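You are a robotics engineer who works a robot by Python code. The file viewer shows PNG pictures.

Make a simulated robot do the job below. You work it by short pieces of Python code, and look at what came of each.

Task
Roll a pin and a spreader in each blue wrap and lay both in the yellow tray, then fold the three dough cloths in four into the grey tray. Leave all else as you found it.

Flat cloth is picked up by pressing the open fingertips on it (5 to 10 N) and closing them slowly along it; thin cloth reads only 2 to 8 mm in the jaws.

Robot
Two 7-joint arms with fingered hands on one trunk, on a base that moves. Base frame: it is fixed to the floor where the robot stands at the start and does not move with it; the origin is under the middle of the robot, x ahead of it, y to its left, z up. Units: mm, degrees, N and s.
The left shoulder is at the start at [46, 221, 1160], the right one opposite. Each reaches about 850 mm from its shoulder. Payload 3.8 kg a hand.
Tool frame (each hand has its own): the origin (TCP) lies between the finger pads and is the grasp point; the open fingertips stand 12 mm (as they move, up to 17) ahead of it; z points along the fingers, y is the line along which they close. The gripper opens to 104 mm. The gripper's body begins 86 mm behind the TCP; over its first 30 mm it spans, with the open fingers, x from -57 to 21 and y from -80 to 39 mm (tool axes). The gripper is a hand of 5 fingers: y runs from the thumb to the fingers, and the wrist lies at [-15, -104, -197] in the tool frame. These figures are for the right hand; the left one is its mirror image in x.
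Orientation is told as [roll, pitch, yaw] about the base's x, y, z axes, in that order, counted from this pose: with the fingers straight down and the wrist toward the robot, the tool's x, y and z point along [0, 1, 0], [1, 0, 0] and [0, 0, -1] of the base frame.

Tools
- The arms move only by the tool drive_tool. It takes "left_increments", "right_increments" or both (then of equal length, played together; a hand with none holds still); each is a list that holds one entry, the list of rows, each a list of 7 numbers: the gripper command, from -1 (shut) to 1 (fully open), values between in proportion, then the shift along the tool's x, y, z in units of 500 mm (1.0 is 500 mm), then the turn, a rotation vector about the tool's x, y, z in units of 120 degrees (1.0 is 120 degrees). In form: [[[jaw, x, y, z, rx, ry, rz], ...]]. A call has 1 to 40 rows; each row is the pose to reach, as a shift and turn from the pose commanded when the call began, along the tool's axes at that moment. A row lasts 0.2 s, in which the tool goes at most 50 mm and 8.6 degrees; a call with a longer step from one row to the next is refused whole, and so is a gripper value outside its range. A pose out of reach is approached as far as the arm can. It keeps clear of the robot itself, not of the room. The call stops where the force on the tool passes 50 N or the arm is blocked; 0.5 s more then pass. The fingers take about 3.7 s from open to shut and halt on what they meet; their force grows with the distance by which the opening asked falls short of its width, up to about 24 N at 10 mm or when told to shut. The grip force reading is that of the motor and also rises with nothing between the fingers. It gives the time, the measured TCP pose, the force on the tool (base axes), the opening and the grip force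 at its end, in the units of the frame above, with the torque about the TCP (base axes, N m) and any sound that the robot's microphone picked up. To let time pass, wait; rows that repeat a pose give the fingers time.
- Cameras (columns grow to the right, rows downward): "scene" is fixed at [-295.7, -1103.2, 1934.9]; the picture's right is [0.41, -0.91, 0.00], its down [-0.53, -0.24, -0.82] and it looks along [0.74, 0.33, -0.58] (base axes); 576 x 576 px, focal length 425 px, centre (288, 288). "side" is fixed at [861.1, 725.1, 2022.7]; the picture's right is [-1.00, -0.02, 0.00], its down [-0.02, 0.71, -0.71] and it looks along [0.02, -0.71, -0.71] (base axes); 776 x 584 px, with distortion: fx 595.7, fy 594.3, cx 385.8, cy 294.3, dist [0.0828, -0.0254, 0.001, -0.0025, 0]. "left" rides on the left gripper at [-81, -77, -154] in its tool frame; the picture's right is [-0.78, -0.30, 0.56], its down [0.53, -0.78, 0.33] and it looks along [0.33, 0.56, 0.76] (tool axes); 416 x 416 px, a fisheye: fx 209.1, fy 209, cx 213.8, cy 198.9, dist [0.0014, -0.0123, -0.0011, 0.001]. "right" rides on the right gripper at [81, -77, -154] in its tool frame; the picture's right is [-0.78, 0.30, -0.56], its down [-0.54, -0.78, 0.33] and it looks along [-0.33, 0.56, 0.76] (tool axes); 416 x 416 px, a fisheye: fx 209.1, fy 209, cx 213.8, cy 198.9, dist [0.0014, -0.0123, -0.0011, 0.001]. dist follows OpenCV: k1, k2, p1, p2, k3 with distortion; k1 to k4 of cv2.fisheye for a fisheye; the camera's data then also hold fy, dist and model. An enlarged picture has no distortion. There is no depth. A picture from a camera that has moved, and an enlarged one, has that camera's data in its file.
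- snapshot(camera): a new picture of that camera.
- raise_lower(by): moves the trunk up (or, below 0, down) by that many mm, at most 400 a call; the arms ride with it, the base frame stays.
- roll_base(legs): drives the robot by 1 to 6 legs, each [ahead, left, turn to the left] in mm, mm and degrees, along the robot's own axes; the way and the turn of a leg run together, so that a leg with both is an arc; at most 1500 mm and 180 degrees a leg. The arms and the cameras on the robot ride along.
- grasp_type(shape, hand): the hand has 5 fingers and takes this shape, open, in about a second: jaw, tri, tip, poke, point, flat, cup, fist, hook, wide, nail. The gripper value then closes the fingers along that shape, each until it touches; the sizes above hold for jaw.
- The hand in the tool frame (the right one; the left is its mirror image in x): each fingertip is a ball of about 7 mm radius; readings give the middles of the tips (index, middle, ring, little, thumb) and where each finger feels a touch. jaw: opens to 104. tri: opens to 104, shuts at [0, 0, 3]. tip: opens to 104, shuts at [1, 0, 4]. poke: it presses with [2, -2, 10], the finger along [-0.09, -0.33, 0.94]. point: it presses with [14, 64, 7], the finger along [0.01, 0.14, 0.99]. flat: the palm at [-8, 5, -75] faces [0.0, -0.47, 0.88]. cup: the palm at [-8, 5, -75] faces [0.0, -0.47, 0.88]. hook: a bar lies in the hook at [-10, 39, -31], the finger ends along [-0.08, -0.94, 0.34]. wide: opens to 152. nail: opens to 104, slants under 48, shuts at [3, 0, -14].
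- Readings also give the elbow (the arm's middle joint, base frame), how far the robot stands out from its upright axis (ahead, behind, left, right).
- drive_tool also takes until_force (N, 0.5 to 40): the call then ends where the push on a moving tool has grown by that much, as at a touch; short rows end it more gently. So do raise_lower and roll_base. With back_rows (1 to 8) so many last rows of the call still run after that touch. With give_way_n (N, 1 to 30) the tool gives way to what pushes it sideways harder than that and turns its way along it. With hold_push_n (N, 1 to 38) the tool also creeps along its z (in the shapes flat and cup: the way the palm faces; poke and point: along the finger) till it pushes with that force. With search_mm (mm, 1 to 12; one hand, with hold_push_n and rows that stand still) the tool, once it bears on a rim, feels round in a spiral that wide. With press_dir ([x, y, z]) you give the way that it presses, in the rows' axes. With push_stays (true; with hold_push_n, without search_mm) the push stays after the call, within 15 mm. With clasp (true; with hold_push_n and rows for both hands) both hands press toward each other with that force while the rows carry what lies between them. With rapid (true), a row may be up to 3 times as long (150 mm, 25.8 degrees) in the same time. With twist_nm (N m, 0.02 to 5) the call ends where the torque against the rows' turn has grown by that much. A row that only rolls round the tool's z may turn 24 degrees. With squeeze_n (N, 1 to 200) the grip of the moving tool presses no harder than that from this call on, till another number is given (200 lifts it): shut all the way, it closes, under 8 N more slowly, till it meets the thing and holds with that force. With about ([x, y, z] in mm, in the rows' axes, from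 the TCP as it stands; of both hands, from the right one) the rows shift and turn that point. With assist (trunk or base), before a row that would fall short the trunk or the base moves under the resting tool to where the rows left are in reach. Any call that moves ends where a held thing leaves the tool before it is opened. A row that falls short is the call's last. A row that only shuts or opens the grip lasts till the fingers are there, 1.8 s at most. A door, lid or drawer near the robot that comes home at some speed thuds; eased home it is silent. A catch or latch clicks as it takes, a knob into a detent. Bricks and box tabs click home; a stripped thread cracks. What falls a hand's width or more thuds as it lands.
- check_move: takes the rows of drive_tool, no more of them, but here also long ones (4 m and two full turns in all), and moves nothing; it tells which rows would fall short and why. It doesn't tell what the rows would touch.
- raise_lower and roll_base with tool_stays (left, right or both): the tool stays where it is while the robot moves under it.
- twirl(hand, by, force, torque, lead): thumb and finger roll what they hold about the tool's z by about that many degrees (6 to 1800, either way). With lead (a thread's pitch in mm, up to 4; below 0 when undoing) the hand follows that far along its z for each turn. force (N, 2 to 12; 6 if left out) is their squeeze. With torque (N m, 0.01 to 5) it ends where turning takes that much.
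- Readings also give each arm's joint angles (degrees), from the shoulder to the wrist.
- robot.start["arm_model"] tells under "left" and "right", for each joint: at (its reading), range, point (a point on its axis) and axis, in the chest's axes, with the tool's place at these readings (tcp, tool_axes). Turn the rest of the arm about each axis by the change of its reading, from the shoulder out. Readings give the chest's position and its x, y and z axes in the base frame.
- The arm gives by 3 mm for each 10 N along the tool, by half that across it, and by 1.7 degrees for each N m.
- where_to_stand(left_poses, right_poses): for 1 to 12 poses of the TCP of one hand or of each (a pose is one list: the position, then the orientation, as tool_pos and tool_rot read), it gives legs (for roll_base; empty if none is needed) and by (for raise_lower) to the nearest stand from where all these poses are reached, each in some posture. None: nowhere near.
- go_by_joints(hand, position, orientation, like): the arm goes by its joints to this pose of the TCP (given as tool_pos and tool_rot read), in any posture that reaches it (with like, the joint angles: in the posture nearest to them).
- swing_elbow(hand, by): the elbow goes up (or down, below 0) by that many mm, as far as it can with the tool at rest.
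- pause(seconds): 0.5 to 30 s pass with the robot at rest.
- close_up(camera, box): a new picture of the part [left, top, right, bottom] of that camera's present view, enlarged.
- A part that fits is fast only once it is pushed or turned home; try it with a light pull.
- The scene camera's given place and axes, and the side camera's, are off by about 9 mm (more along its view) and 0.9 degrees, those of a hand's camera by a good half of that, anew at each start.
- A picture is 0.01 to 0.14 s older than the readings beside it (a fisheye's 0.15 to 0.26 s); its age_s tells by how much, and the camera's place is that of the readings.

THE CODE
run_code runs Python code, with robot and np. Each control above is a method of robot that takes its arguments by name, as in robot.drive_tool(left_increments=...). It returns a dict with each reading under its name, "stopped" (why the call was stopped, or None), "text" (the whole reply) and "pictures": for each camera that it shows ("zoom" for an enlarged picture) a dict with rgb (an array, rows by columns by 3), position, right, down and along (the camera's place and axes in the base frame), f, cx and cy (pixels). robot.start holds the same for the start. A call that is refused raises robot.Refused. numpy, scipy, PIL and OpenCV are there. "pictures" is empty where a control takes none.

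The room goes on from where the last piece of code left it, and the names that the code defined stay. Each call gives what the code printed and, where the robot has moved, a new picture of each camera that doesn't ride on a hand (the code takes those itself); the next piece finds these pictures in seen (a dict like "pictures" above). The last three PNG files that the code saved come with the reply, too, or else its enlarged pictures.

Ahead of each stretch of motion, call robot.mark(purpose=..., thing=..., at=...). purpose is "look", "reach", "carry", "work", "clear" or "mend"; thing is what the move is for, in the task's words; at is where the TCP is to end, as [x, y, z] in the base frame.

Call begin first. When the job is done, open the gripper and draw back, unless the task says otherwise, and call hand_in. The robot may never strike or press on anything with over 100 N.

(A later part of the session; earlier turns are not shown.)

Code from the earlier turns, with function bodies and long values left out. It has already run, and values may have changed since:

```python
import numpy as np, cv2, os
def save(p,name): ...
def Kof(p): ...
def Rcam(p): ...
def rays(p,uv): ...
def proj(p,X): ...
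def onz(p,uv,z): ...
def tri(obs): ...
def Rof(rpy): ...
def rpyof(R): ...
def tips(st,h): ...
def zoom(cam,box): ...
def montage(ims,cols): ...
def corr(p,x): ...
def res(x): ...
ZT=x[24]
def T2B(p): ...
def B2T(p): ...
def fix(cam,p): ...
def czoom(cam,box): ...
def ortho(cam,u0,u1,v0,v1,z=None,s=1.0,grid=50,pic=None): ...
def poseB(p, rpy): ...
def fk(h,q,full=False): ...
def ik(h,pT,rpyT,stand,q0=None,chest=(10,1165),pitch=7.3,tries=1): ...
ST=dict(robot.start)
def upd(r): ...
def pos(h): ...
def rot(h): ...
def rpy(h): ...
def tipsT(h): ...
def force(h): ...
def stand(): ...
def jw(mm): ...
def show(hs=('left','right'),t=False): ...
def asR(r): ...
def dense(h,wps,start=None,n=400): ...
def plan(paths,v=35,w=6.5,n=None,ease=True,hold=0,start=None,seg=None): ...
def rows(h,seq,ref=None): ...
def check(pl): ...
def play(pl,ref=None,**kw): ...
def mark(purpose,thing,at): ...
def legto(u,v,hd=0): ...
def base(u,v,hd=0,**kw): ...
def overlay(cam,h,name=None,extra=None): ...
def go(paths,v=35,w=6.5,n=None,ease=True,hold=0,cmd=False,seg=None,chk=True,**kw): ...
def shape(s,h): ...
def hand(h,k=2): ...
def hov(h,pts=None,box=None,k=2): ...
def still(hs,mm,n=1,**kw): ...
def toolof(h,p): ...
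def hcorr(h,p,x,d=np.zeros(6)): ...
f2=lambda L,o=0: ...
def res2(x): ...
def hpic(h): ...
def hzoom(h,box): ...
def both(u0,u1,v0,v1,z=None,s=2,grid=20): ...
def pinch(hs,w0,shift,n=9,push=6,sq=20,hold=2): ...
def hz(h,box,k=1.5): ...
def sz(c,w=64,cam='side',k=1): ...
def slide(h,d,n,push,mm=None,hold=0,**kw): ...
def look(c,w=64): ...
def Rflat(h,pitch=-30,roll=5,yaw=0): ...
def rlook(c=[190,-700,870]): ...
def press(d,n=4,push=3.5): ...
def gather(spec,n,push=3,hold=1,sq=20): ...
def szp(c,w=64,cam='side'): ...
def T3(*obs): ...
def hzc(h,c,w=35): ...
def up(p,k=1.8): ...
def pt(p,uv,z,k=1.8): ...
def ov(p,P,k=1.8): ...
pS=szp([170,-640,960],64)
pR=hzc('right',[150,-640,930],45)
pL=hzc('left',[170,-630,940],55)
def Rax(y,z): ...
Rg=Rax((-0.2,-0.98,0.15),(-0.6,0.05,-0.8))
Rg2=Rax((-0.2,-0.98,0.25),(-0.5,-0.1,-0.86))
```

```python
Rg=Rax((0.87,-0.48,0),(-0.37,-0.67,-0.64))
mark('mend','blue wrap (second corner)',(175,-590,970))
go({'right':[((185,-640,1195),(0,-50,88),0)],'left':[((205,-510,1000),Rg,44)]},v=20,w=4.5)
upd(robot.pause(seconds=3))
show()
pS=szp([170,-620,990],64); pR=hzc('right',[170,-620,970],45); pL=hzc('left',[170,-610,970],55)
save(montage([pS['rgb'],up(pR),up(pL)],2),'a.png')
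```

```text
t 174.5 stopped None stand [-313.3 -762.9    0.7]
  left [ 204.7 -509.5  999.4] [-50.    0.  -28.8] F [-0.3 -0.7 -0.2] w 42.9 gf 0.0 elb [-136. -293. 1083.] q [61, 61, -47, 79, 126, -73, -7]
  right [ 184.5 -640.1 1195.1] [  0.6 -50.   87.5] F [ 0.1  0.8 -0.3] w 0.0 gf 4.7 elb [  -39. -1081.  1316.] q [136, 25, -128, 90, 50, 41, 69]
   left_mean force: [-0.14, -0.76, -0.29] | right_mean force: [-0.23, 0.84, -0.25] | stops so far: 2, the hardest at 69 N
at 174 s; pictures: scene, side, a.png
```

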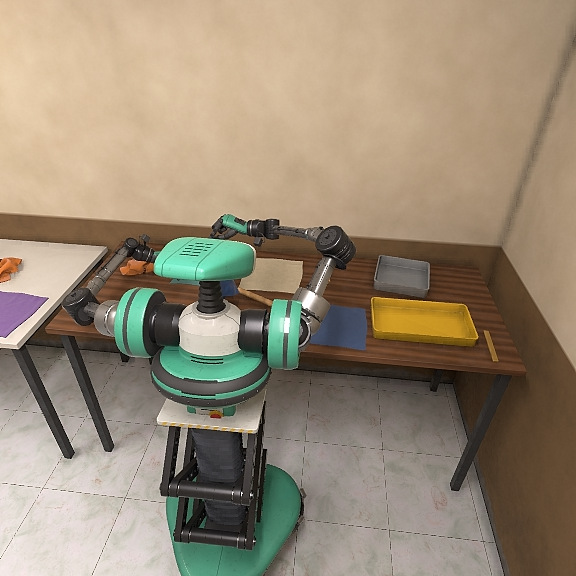

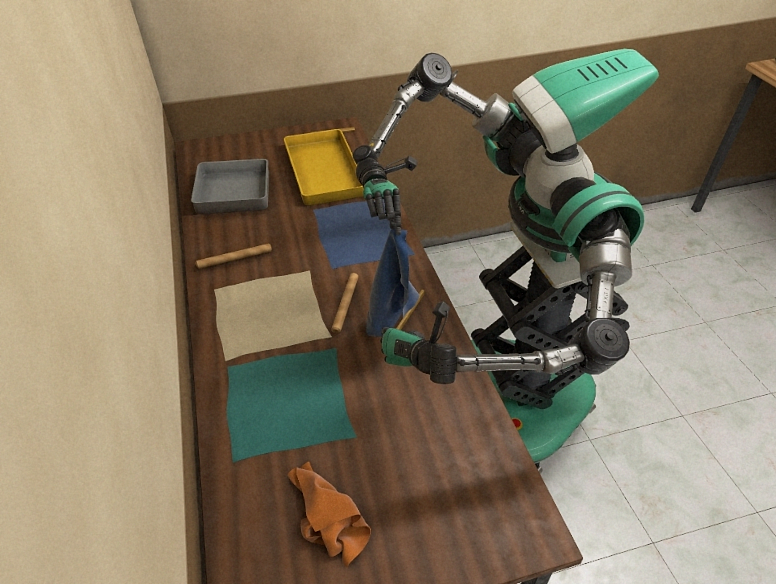

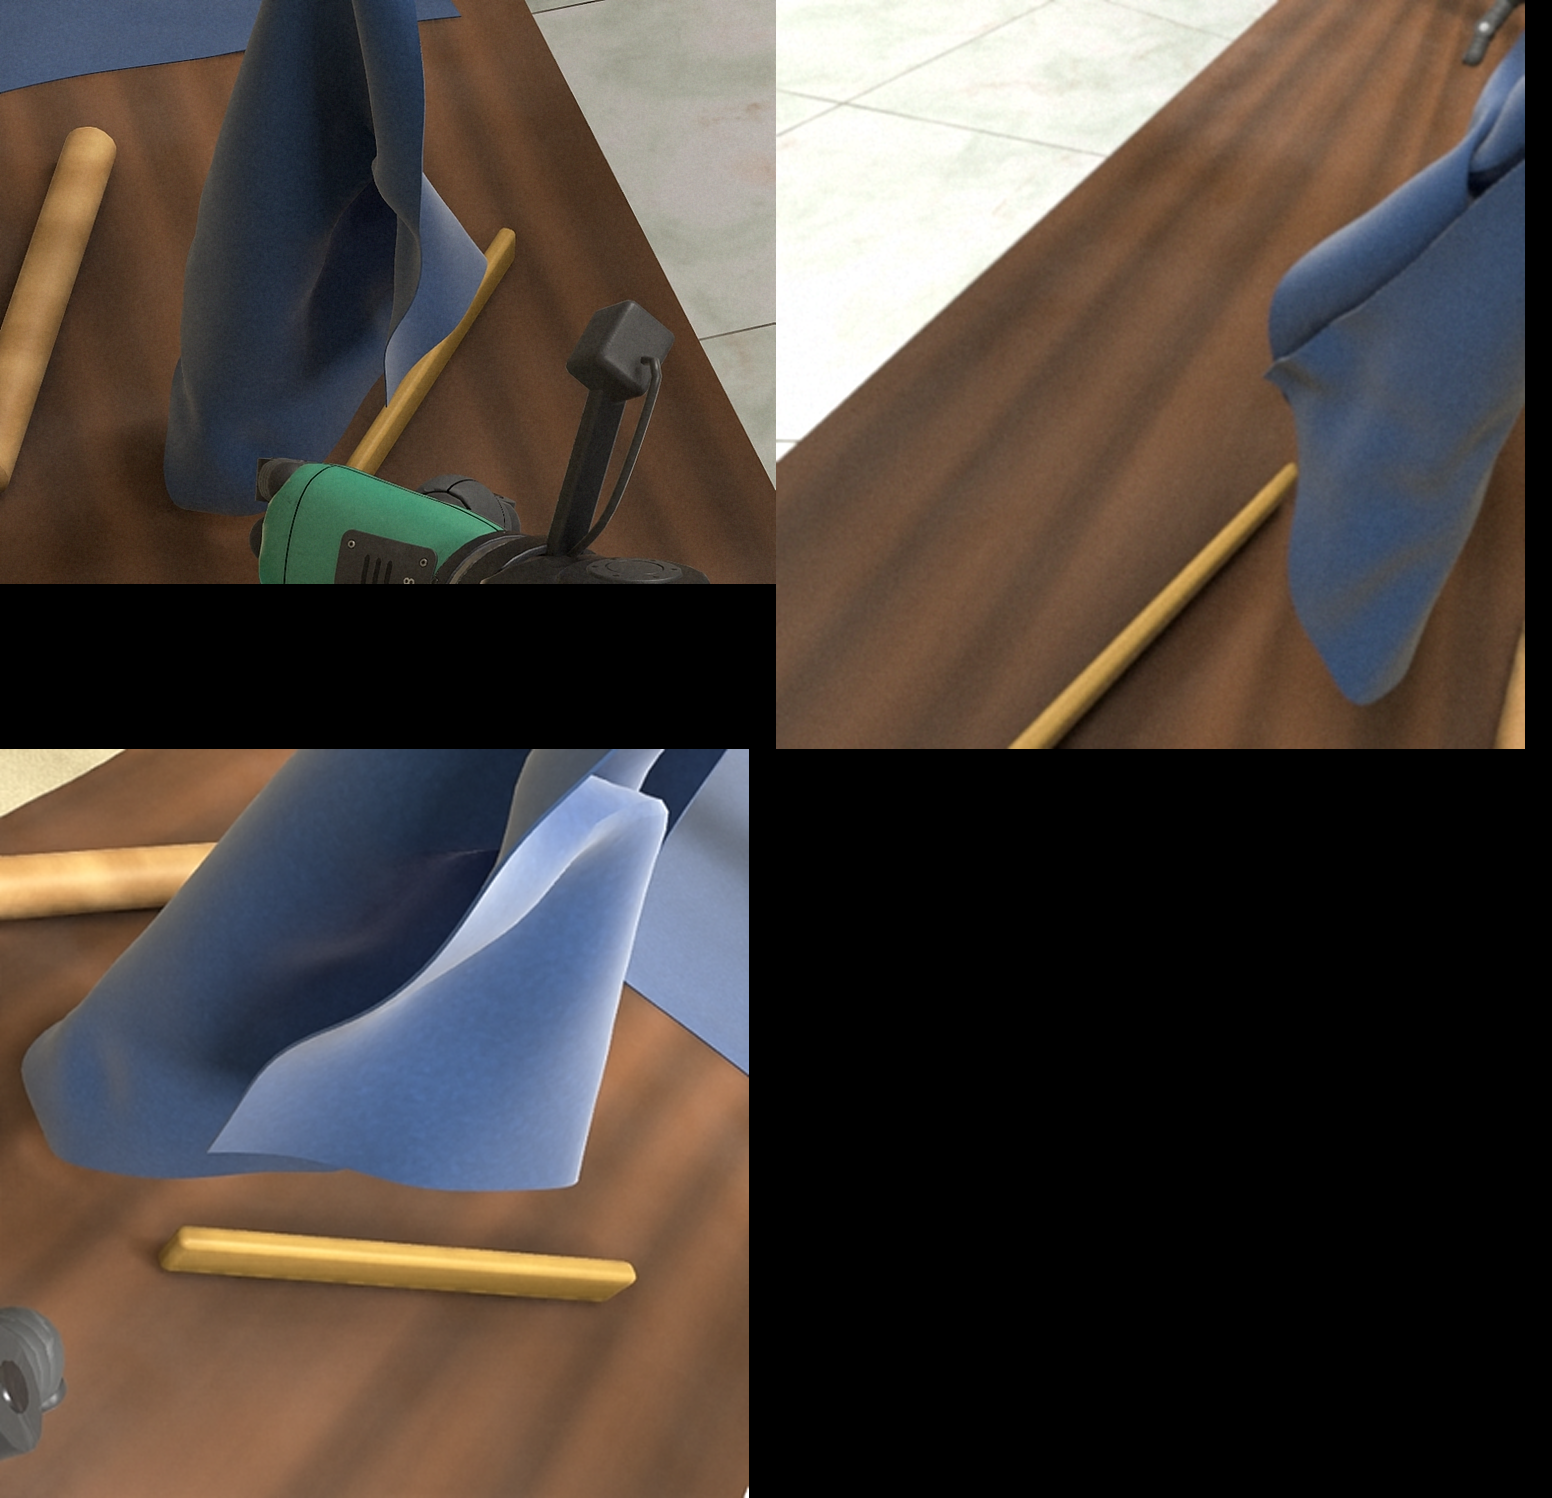

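```python
print('C2',T3((pS,(386,406),1),(pL,(208,403),1.8)))
print('fold',T3((pS,(487,263),1),(pL,(578,434),1.8)))
print('kink',T3((pS,(387,340),1),(pL,(275,305),1.8)))
print('short mid',T3((pS,(425,355),1),(pL,(350,420),1.8)))
pS2=szp([170,-620,990],64);  pL2=hzc('left',[170,-610,970],55)
print(np.abs(pS2['rgb'].astype(int)-pS['rgb']).mean())
save(montage([pS2['rgb'],up(pL2)],2),'a.png')
```

```text
C2 (array([ 181., -588.,  117.]), [0.9, 0.9])
fold (array([ 117., -653.,  120.]), [0.5, 0.5])
kink (array([ 182., -586.,  156.]), [2.0, 2.0])
short mid (array([ 156., -615.,  114.]), [0.1, 0.1])
2.9879857482464813
at 174 s; pictures: a.png
```

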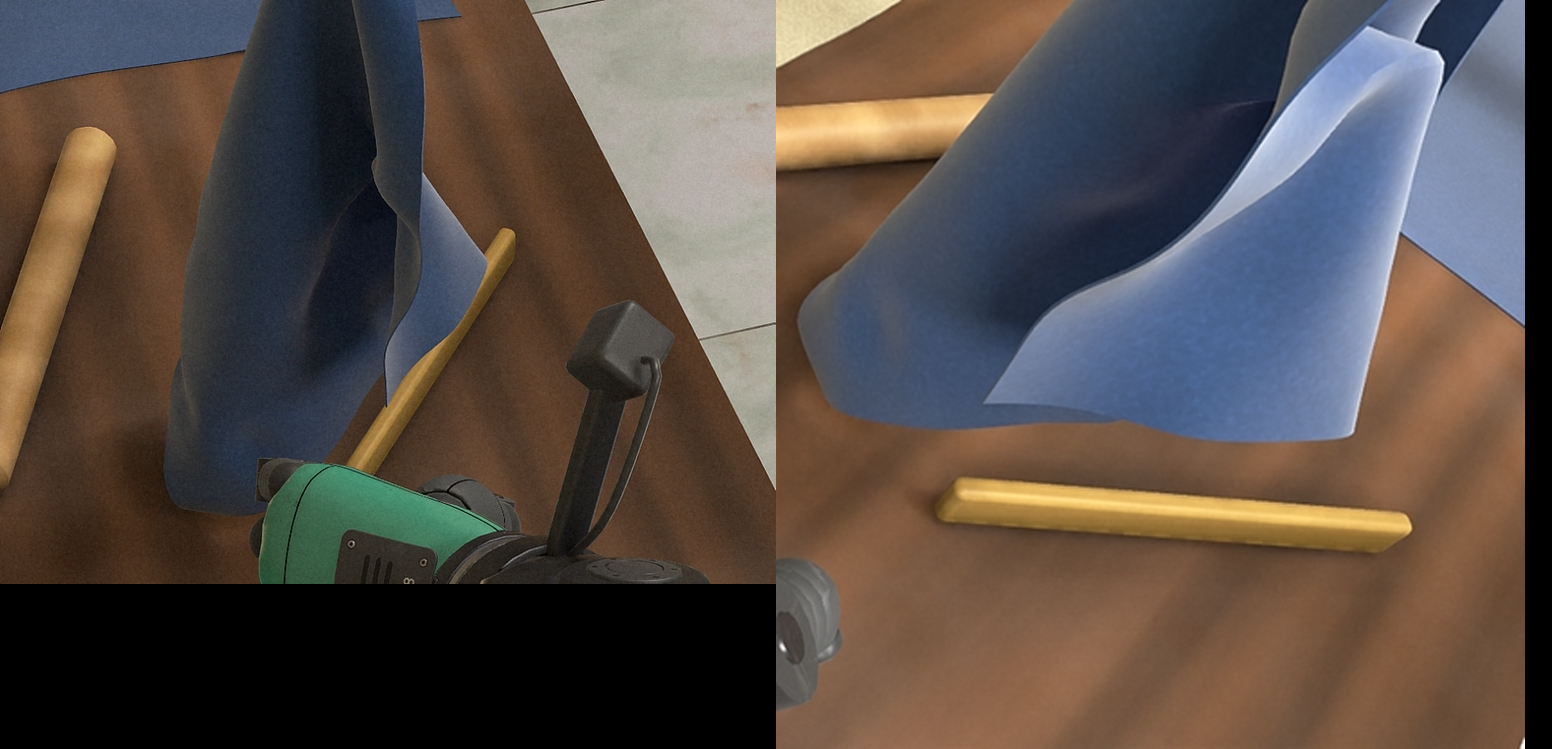

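```python
Rg=Rof((-50,0,-35))
go({'left':[((192,-566,988),Rg,38),((174.5,-595,973),Rg,36)]},v=20)
im0=up(hzc('left',[175,-595,971],45))
still('left',0,7,squeeze_n=5); show(['left'])
save(montage([im0,up(hzc('left',[175,-595,971],45))],2),'a.png')
```

```text
t 179.7 stopped None stand [-313.3 -762.9    0.7]
  left [ 174.  -594.9  973.9] [-50.   -0.1 -35. ] F [-0.3 -0.4 -0.3] w 0.0 gf 4.0 elb [-133. -301. 1064.] q [57, 58, -48, 90, 122, -66, -3]
   left_mean force: [-0.25, -0.42, -0.2] | right_mean force: [-0.23, 0.76, -0.27] | left joints allow a turn about the tool's z of: [80.0, -150.0] | stops so far: 2, the hardest at 69 N
at 180 s; pictures: scene, side, a.png
```

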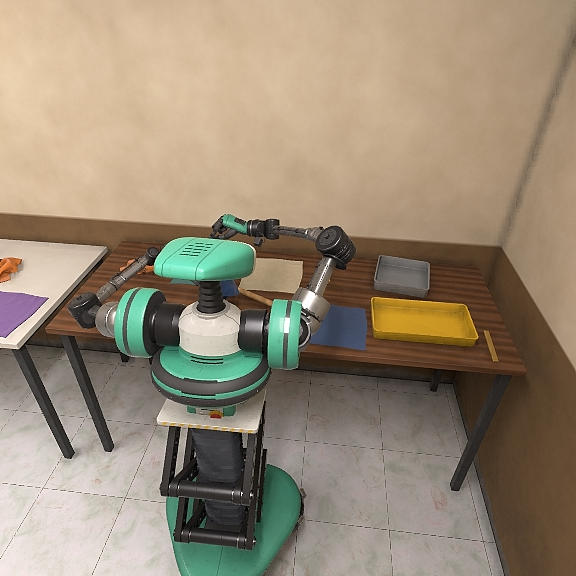

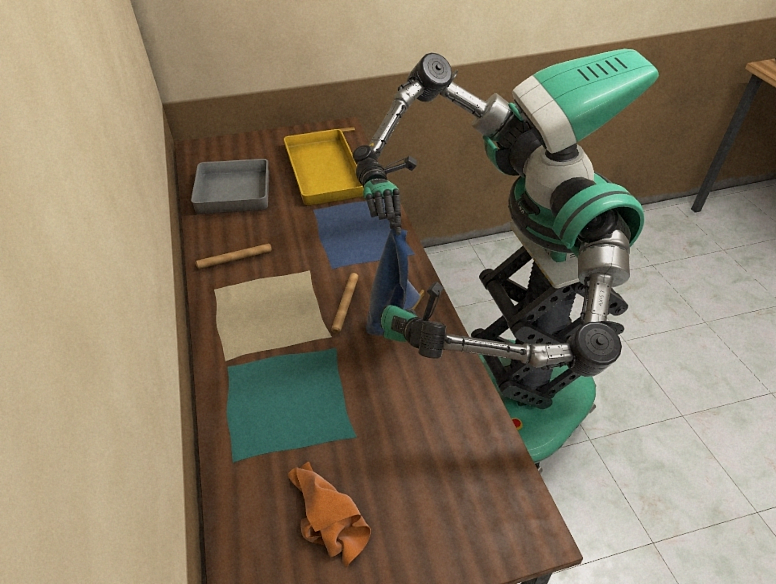

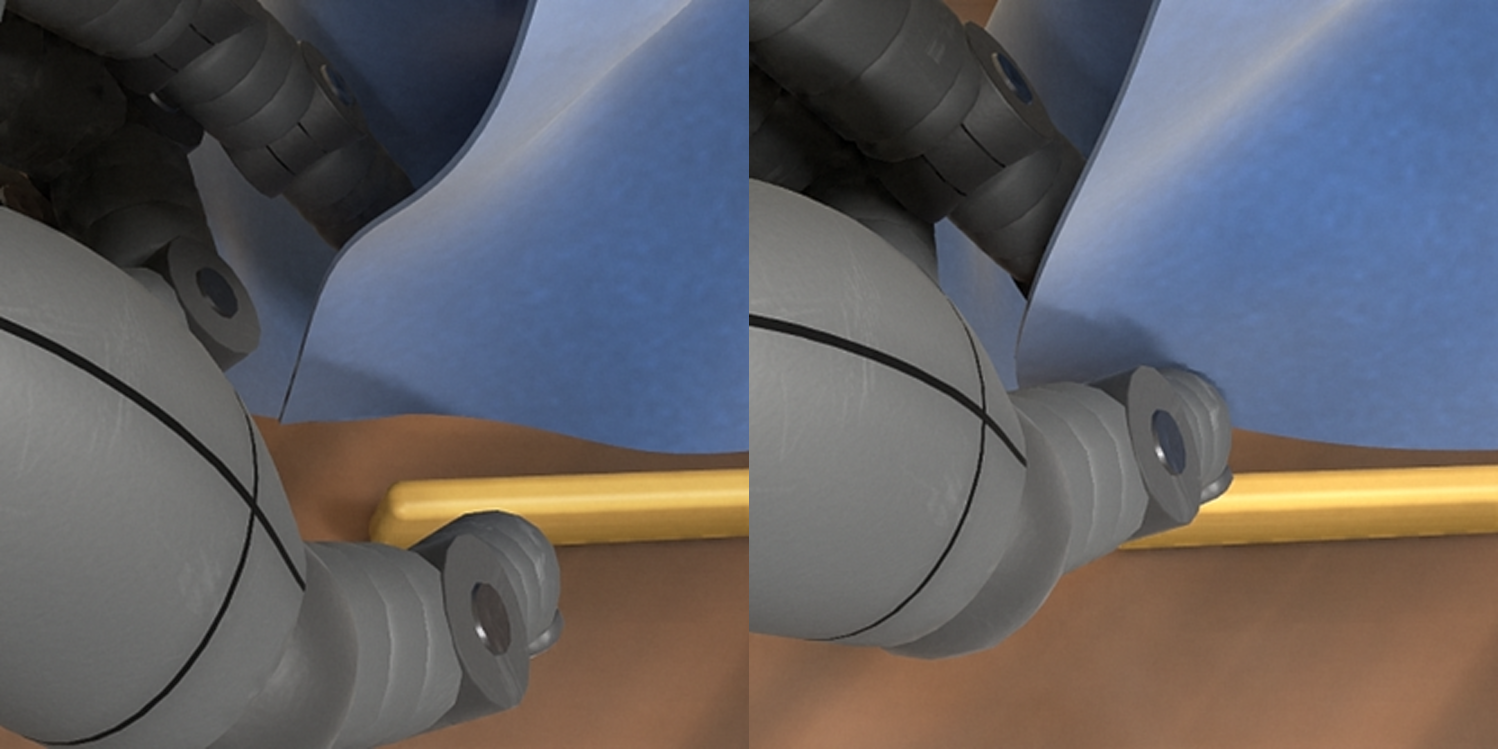

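```python
mark('mend','blue wrap (spread it)',(185,-425,1130))
go({'right':[((185,-648,1178),(0,-45,90),0),((185,-662,1135),(0,-38,92),0)],'left':[((180,-472,1040),(-25,-12,-28),0),((185,-424,1135),(0,-25,-20),0)]},v=20,w=4.5)
show()
pS=szp([180,-540,1010],100)
save(montage([pS['rgb'],hz('left',[60,100,400,416],1.8),hz('right',[0,60,340,400],1.8),sz([180,-540,1010],64,'scene')],2),'a.png')
```

```text
t 183.6 stopped None stand [-313.3 -762.9    0.7]
  left [ 186.  -425.4 1134.8] [  0.  -24.9 -20.3] F [-0.1 -5.4 -1.2] w 0.0 gf 5.5 elb [-280. -250. 1193.] q [57, 98, -33, 118, 98, -41, 5]
  right [ 185.4 -660.5 1134.7] [ -0.6 -38.3  92.1] F [0.2 5.6 0.1] w 0.0 gf 4.9 elb [  -31. -1080.  1303.] q [133, 25, -128, 87, 30, 43, 81]
   left joints allow a turn about the tool's z of: [170.0, -160.0] | right joints allow a turn about the tool's z of: [70.0, -300.0] | stops so far: 2, the hardest at 69 N
at 184 s; pictures: scene, side, a.png
```

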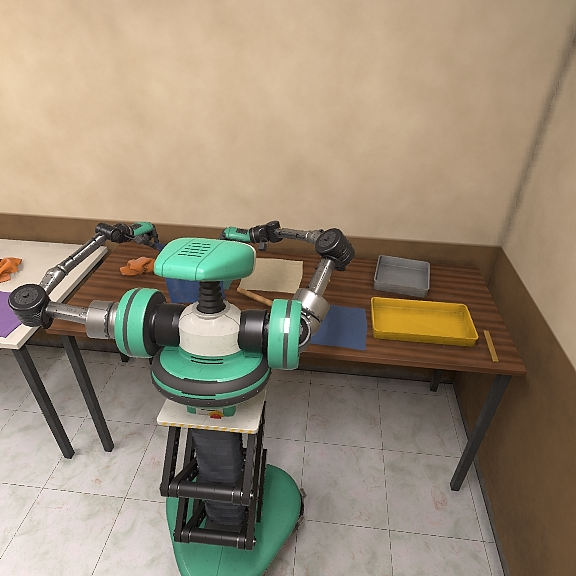

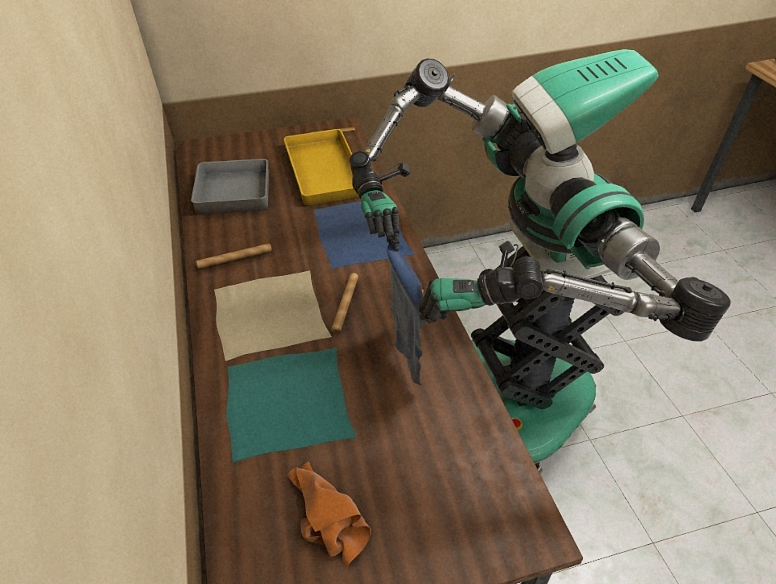

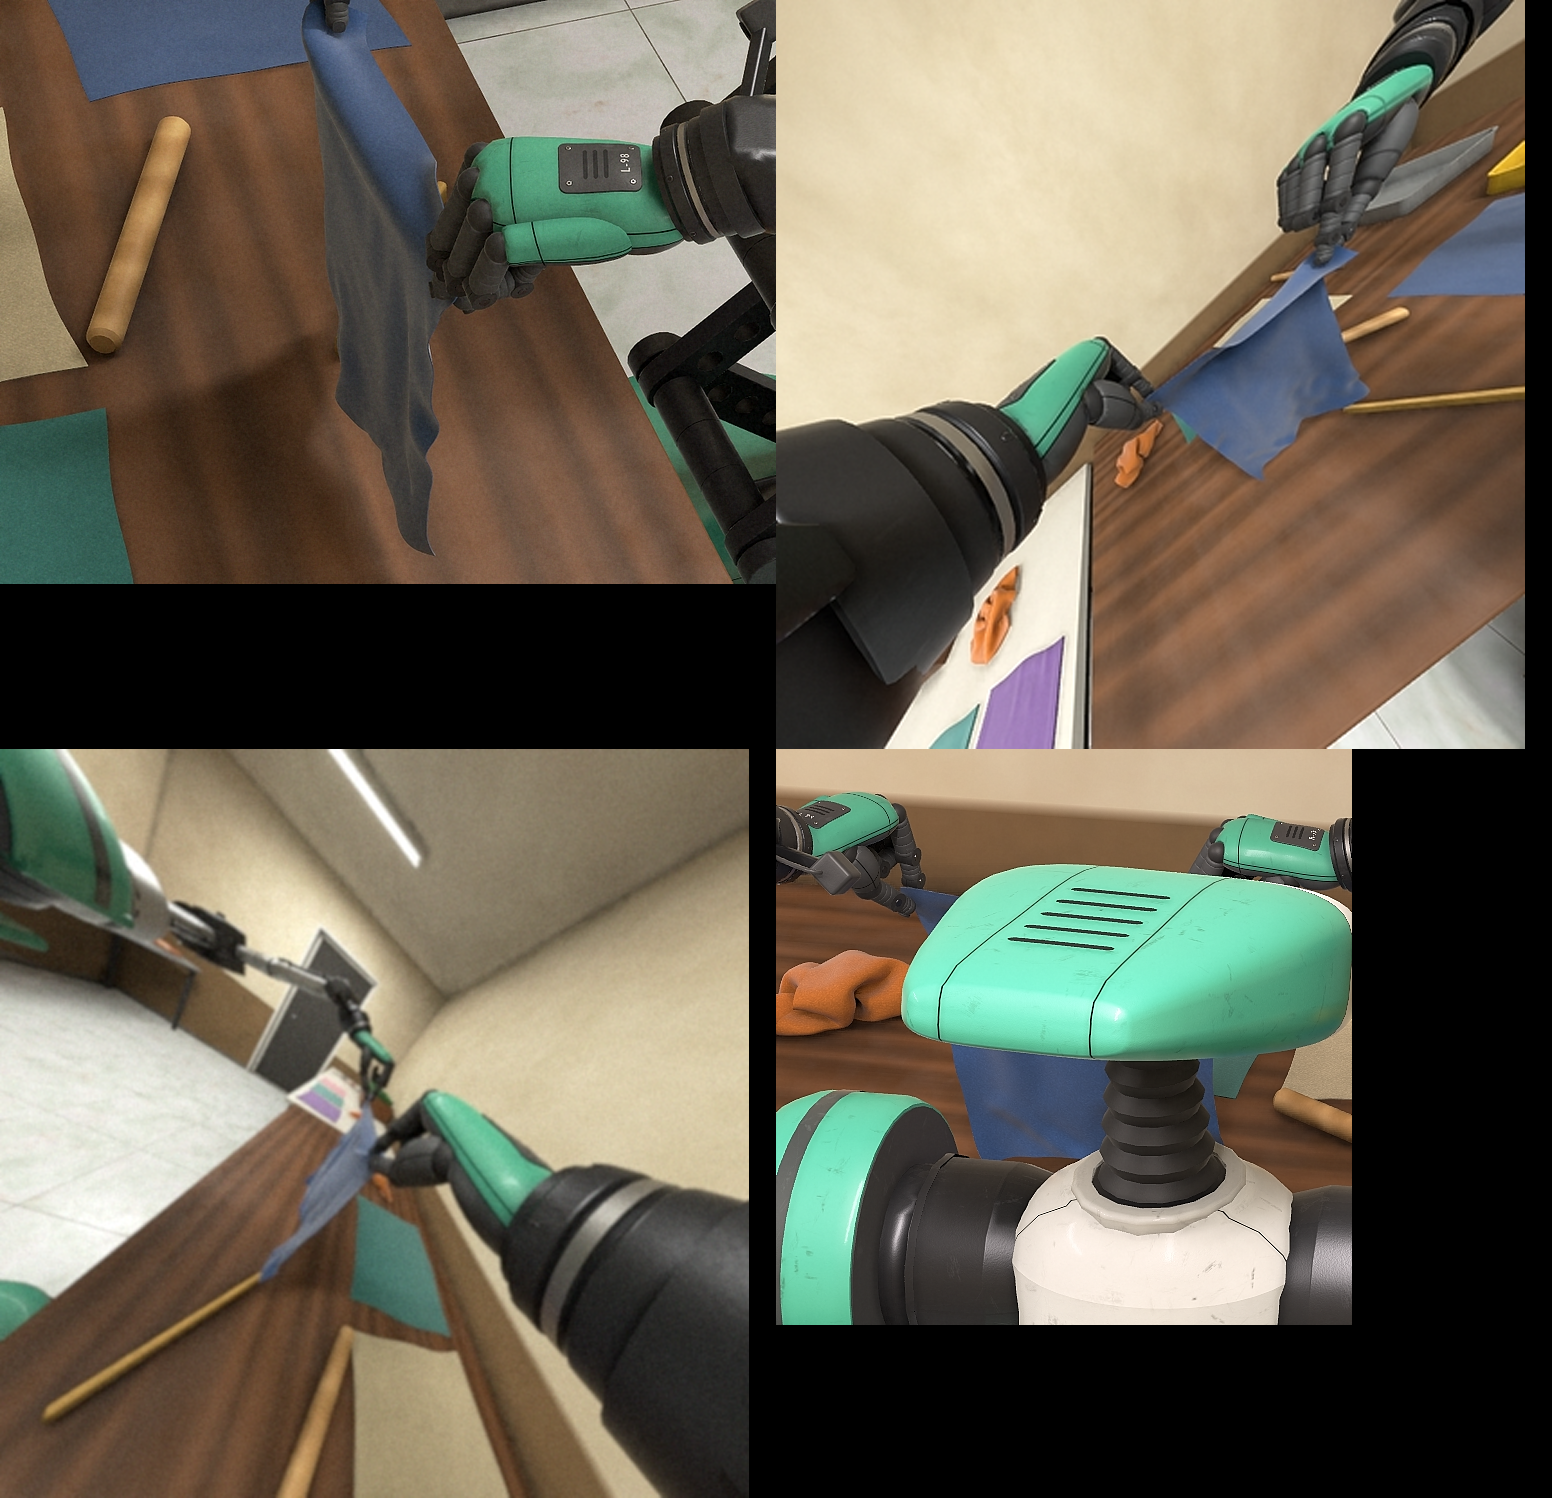

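```python
pS=szp([180,-540,990],100); pL=hzc('left',[180,-550,1000],75)
save(montage([pS['rgb'],up(pL,2.4)],2),'a.png'); show()
```

```text
t 183.6 stopped None stand [-313.3 -762.9    0.7]
  left [ 186.  -425.4 1134.8] [  0.  -24.9 -20.3] F [-0.1 -5.4 -1.2] w 0.0 gf 5.5 elb [-280. -250. 1193.] q [57, 98, -33, 118, 98, -41, 5]
  right [ 185.4 -660.5 1134.7] [ -0.6 -38.3  92.1] F [0.2 5.6 0.1] w 0.0 gf 4.9 elb [  -31. -1080.  1303.] q [133, 25, -128, 87, 30, 43, 81]
   left joints allow a turn about the tool's z of: [170.0, -160.0] | right joints allow a turn about the tool's z of: [70.0, -300.0] | stops so far: 2, the hardest at 69 N
at 185 s; pictures: a.png
```

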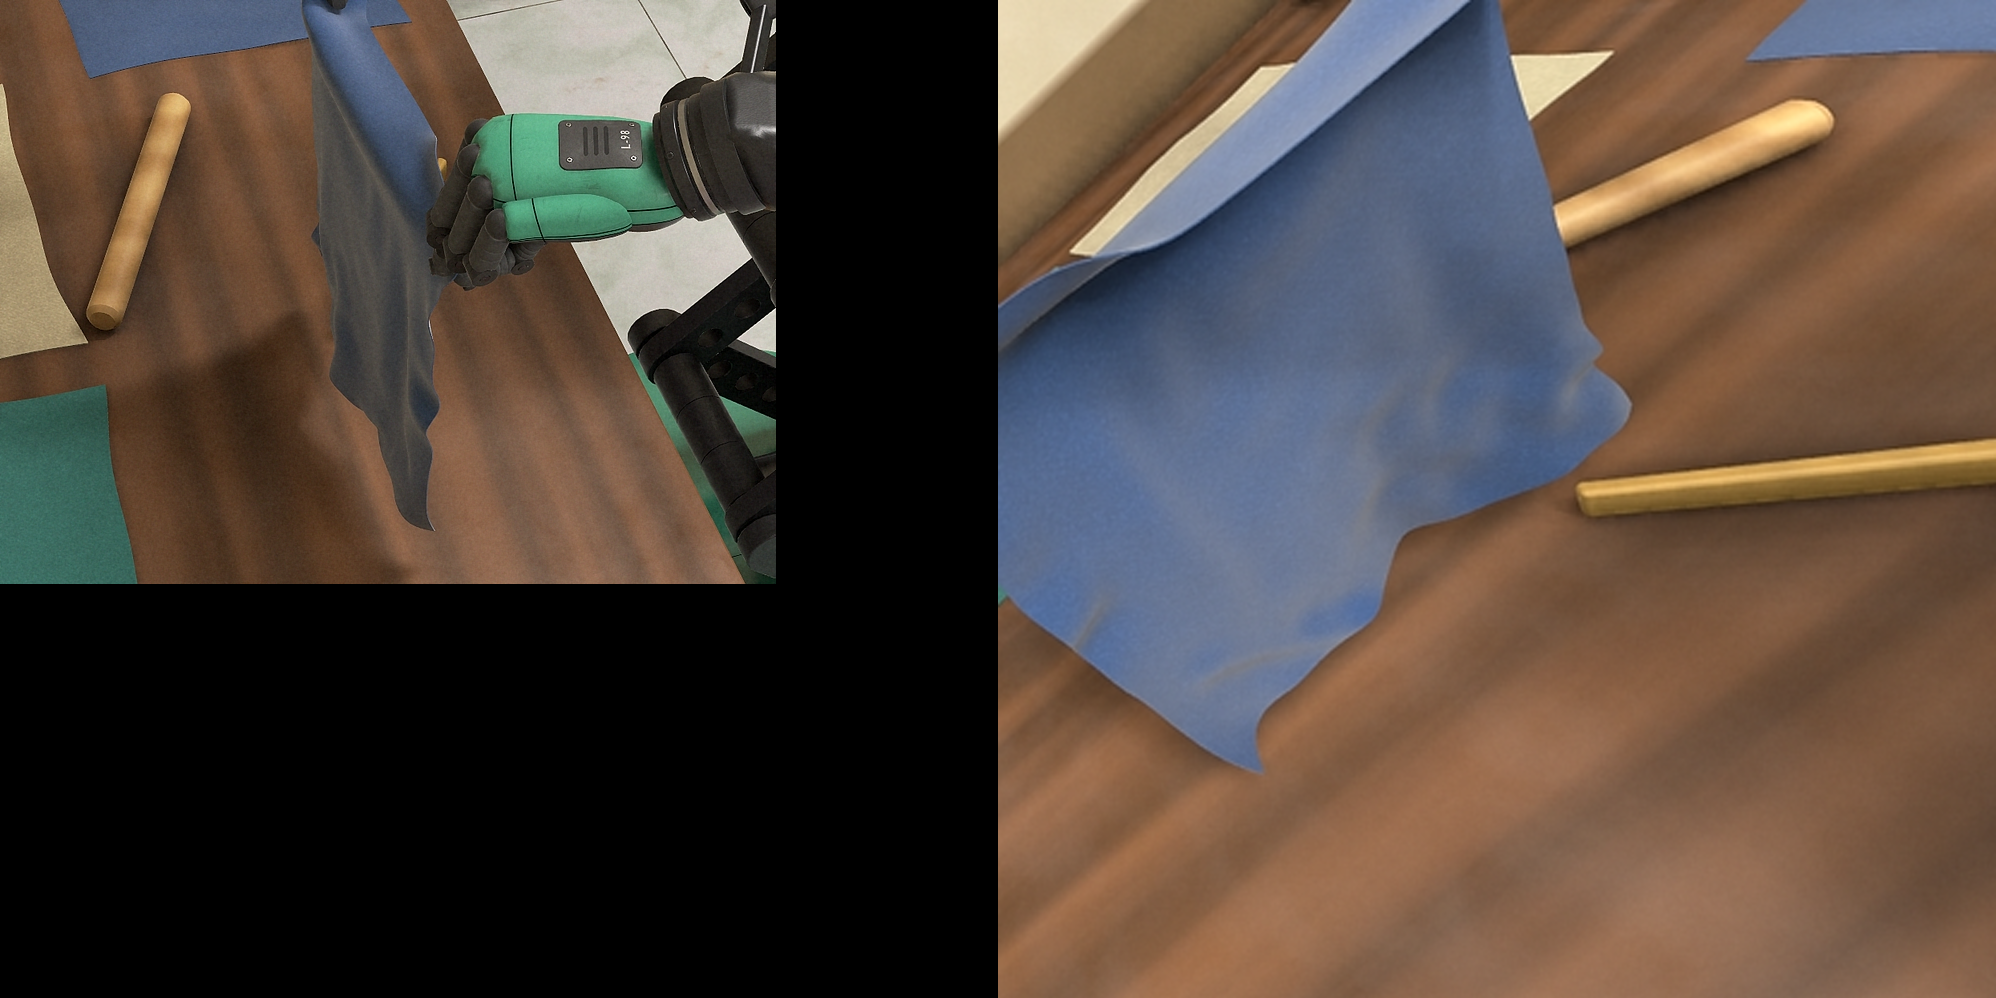

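```python
print('BL',T3((pS,(434,531),1),(pL,(265,773),2.4)))
print('BR',T3((pS,(312,236),1),(pL,(633,405),2.4)))
print('step',T3((pS,(332,380),1),(pL,(408,535),2.4)),T3((pS,(378,430),1),(pL,(380,615),2.4)))
# face-on view of the hanging wrap from the left hand camera
def faceon(p,u,v0,v1,z0,z1,s=2):
    W=int((v1-v0)*s); H=int((z1-z0)*s); vv,zz=np.meshgrid(v1-np.arange(W)/s,z1-np.arange(H)/s)
    X=T2B(np.c_[np.full(vv.size,u),vv.ravel(),zz.ravel()]); q=proj(p,X).astype(np.float32).reshape(H,W,2)
    im=cv2.remap(p['rgb'],q[...,0],q[...,1],cv2.INTER_CUBIC)
    for z in range(int(np.ceil(z0/50)*50),int(z1),50):
        for v in range(int(np.ceil(v0/50)*50),int(v1),50): cv2.drawMarker(im,(int((v1-v)*s),int((z1-z)*s)),(255,255,255),cv2.MARKER_CROSS,6,1)
        cv2.putText(im,str(z),(0,int((z1-z)*s)),0,0.4,(255,255,255),1)
    for v in range(int(np.ceil(v0/50)*50),int(v1),50): cv2.putText(im,str(v),(int((v1-v)*s)-15,10),0,0.4,(255,255,255),1)
    return im
pW=hzc('left',[180,-550,1040],110)
save(montage([faceon(pW,187,-730,-370,830,1180),up(hzc('right',[185,-600,950],45))],2),'a.png')
```

```text
BL (array([ 176., -453.,   23.]), [0.5, 0.5])
BR (array([ 182., -682.,   44.]), [10.6, 10.6])
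step (array([ 203., -579.,   30.]), [1.1, 1.1]) (array([ 187., -538.,   26.]), [2.1, 2.1])
at 185 s; pictures: a.png
```

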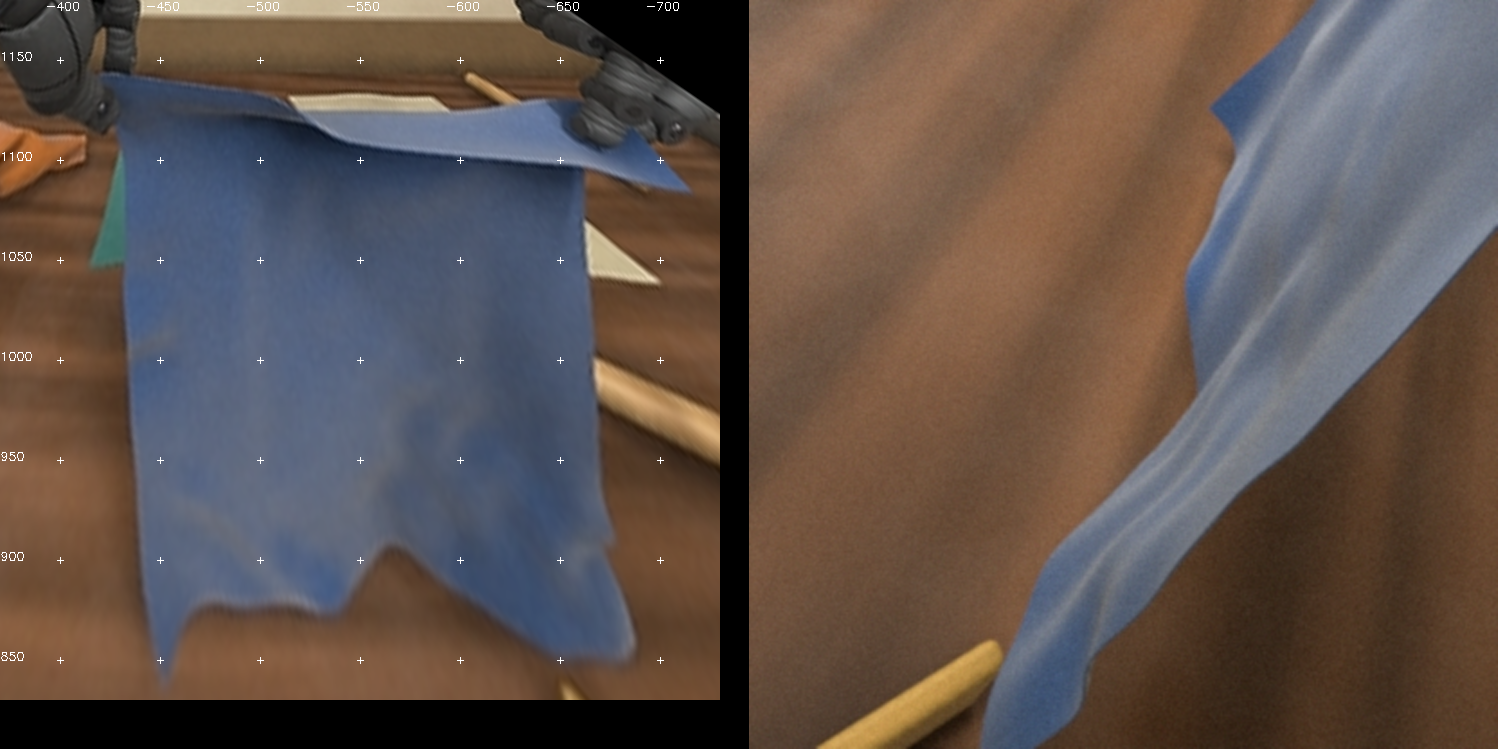

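```python
c0=np.array([185,-543.]); c1=np.array([168,-545.])
L=[];Rr=[]
for f in (1/3,2/3,1):
    a=np.radians(90-90*f); c=c0+(c1-c0)*f; d=np.array([np.cos(a),np.sin(a)])*113
    L.append(((*(c+d),1135+10*f),(0,-25-10*f,-20-68*f),0)); Rr.append(((*(c-d),1135+13*f),(0,-38,92),0))
mark('mend','blue wrap (lay it flat again)',(281,-585,857))
print(check(plan({'left':L,'right':Rr})))
S2=(-313,-450,0)
for h,p,r in [('left',(281,-232,1145),(0,-35,-88)),('left',(281,-420,960),(0,-10,-88)),('left',(281,-585,857),(0,10,-88)),('left',(281,-585,857),(0,0,-88)),('right',(60,-420,960),(0,-30,90)),('right',(60,-585,861),(0,-25,90))]:
    print(h,p,r,ik(h,p,r,S2,q0=np.array(ST[h+'_joint angles']),tries=3))
```

```text
every row is in reach
left fingertips at the last pose, as now bent (base frame): [[923.0, -197.0, 1144.0], [919.0, -153.0, 1190.0], [932.0, -142.0, 1195.0], [942.0, -135.0, 1198.0], [921.0, -186.0, 1139.0]]
right fingertips at the last pose, as now bent (base frame): [[702.0, -252.0, 1149.0], [727.0, -292.0, 1191.0], [744.0, -292.0, 1196.0], [757.0, -291.0, 1199.0], [709.0, -261.0, 1143.0]]
left (281, -232, 1145) (0, -35, -88) (np.float64(0.0), array([ 85.,  35., -34.,  47., 120., -99., -67.]), array([ -16.,  -75., 1129.]))
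left (281, -420, 960) (0, -10, -88) (np.float64(0.0), array([ 77.,  23., -56.,  64., 100., -76., -57.]), array([   2., -136., 1078.]))
left (281, -585, 857) (0, 10, -88) (np.float64(7.2), array([ 88., -20., -87.,  13., 105., -66., -61.]), array([  -3., -356., 1117.]))
left (281, -585, 857) (0, 0, -88) (np.float64(0.0), array([ 80., -13., -61.,  23.,  86., -67., -62.]), array([   6., -321., 1091.]))
right (60, -420, 960) (0, -30, 90) (np.float64(0.0), array([ 125.,   44., -135.,  122.,   22.,   21.,   62.]), array([ -56., -860., 1246.]))
right (60, -585, 861) (0, -25, 90) (np.float64(0.0), array([ 119.,   67., -144.,  114.,  -10.,   38.,   69.]), array([-134., -933., 1185.]))
at 185 s; pictures: scene, side
```

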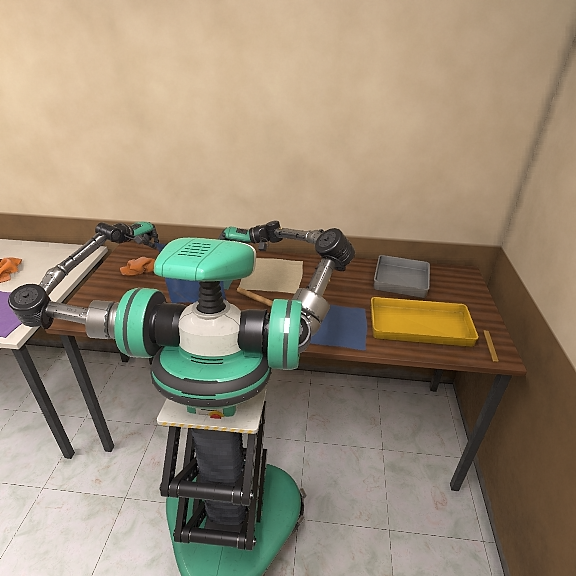

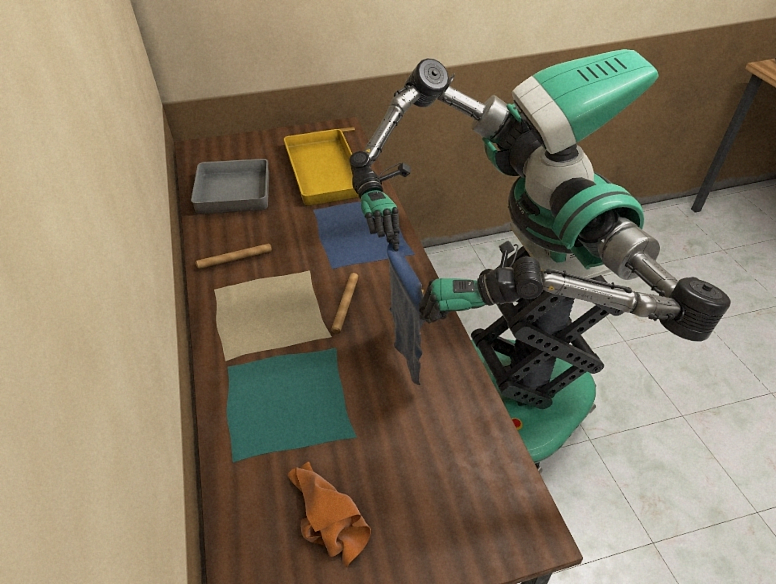

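```python
go({'left':L,'right':Rr},v=25,w=5.5); show()
base(-308,-462,0); show()
pS=szp([170,-260,1000],100)
save(montage([pS['rgb'],sz([170,-260,1000],64,'scene')],2),'a.png')
```

```text
t 188.6 stopped None stand [-313.3 -762.9    0.7]
  left [ 280.9 -543.6 1144.6] [ -0.3 -35.2 -87.6] F [-1.9 -0.4 -1. ] w 0.0 gf 4.7 elb [ -21. -393. 1141.] q [88, 33, -38, 41, 121, -99, -69]
  right [  55.  -547.  1147.9] [  0.  -37.6  92.2] F [ 1.6  0.2 -0.2] w 0.0 gf 5.4 elb [  -33. -1048.  1324.] q [135, 19, -115, 105, 38, 18, 80]
   left joints allow a turn about the tool's z of: [10.0, -190.0] | right joints allow a turn about the tool's z of: [200.0, -360.0] | stops so far: 2, the hardest at 69 N
t 191.6 stopped None stand [-313.7 -464.     0.1]
  left [ 287.9 -250.9 1145.2] [ -0.3 -35.2 -88.1] F [-2.1 -0.2 -0.6] w 0.0 gf 5.2 elb [ -12.  -97. 1141.] q [88, 33, -38, 41, 121, -99, -69]
  right [  61.5 -251.7 1148.2] [  0.  -37.7  91.6] F [ 2.   0.6 -0.1] w 0.0 gf 5.4 elb [ -32. -751. 1324.] q [135, 19, -115, 105, 38, 18, 80]
   stops so far: 2, the hardest at 69 N
at 192 s; pictures: scene, side, a.png
```

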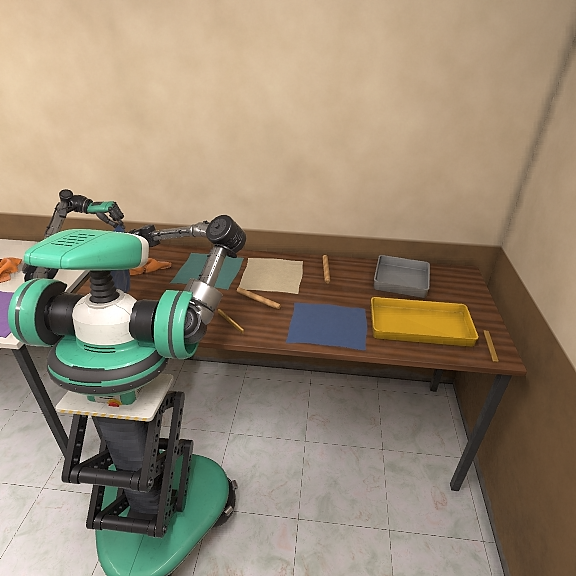

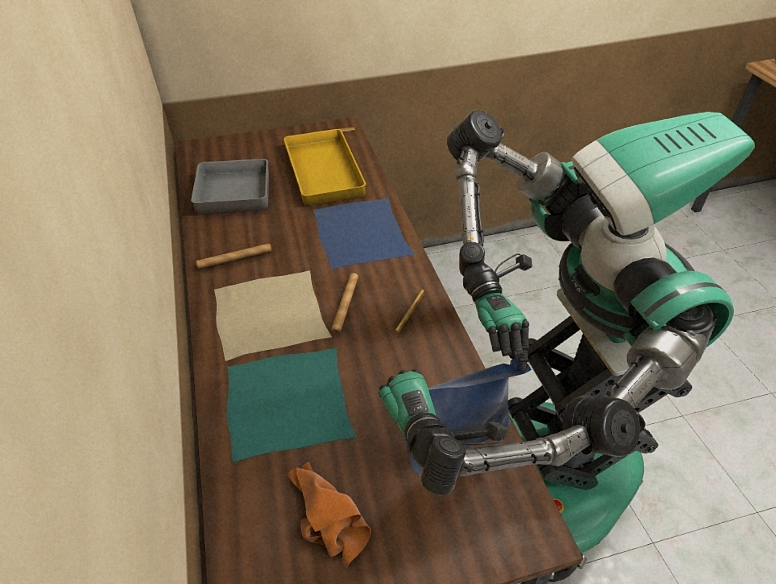

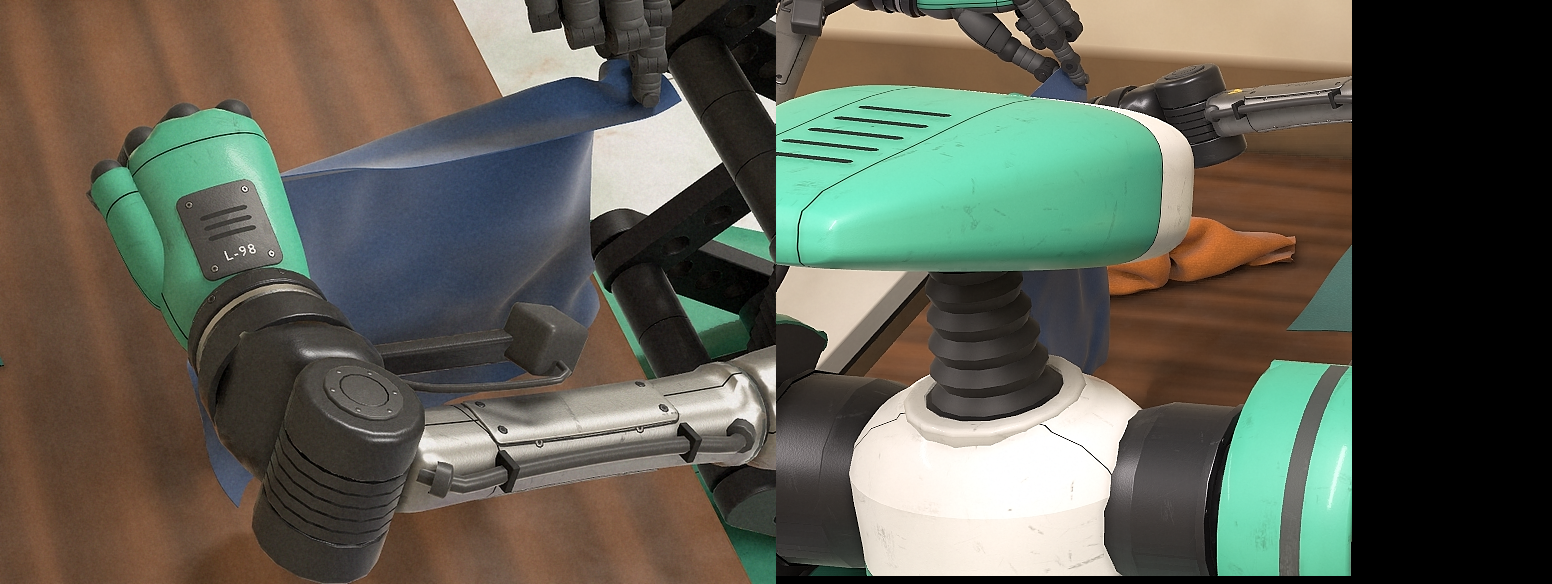

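```python
save(montage([up(hzc('right',pos('right'),55)),up(hzc('left',pos('left'),55)),sz(pos('right'),64)],2),'a.png')
```

```text
at 196 s; pictures: a.png
```

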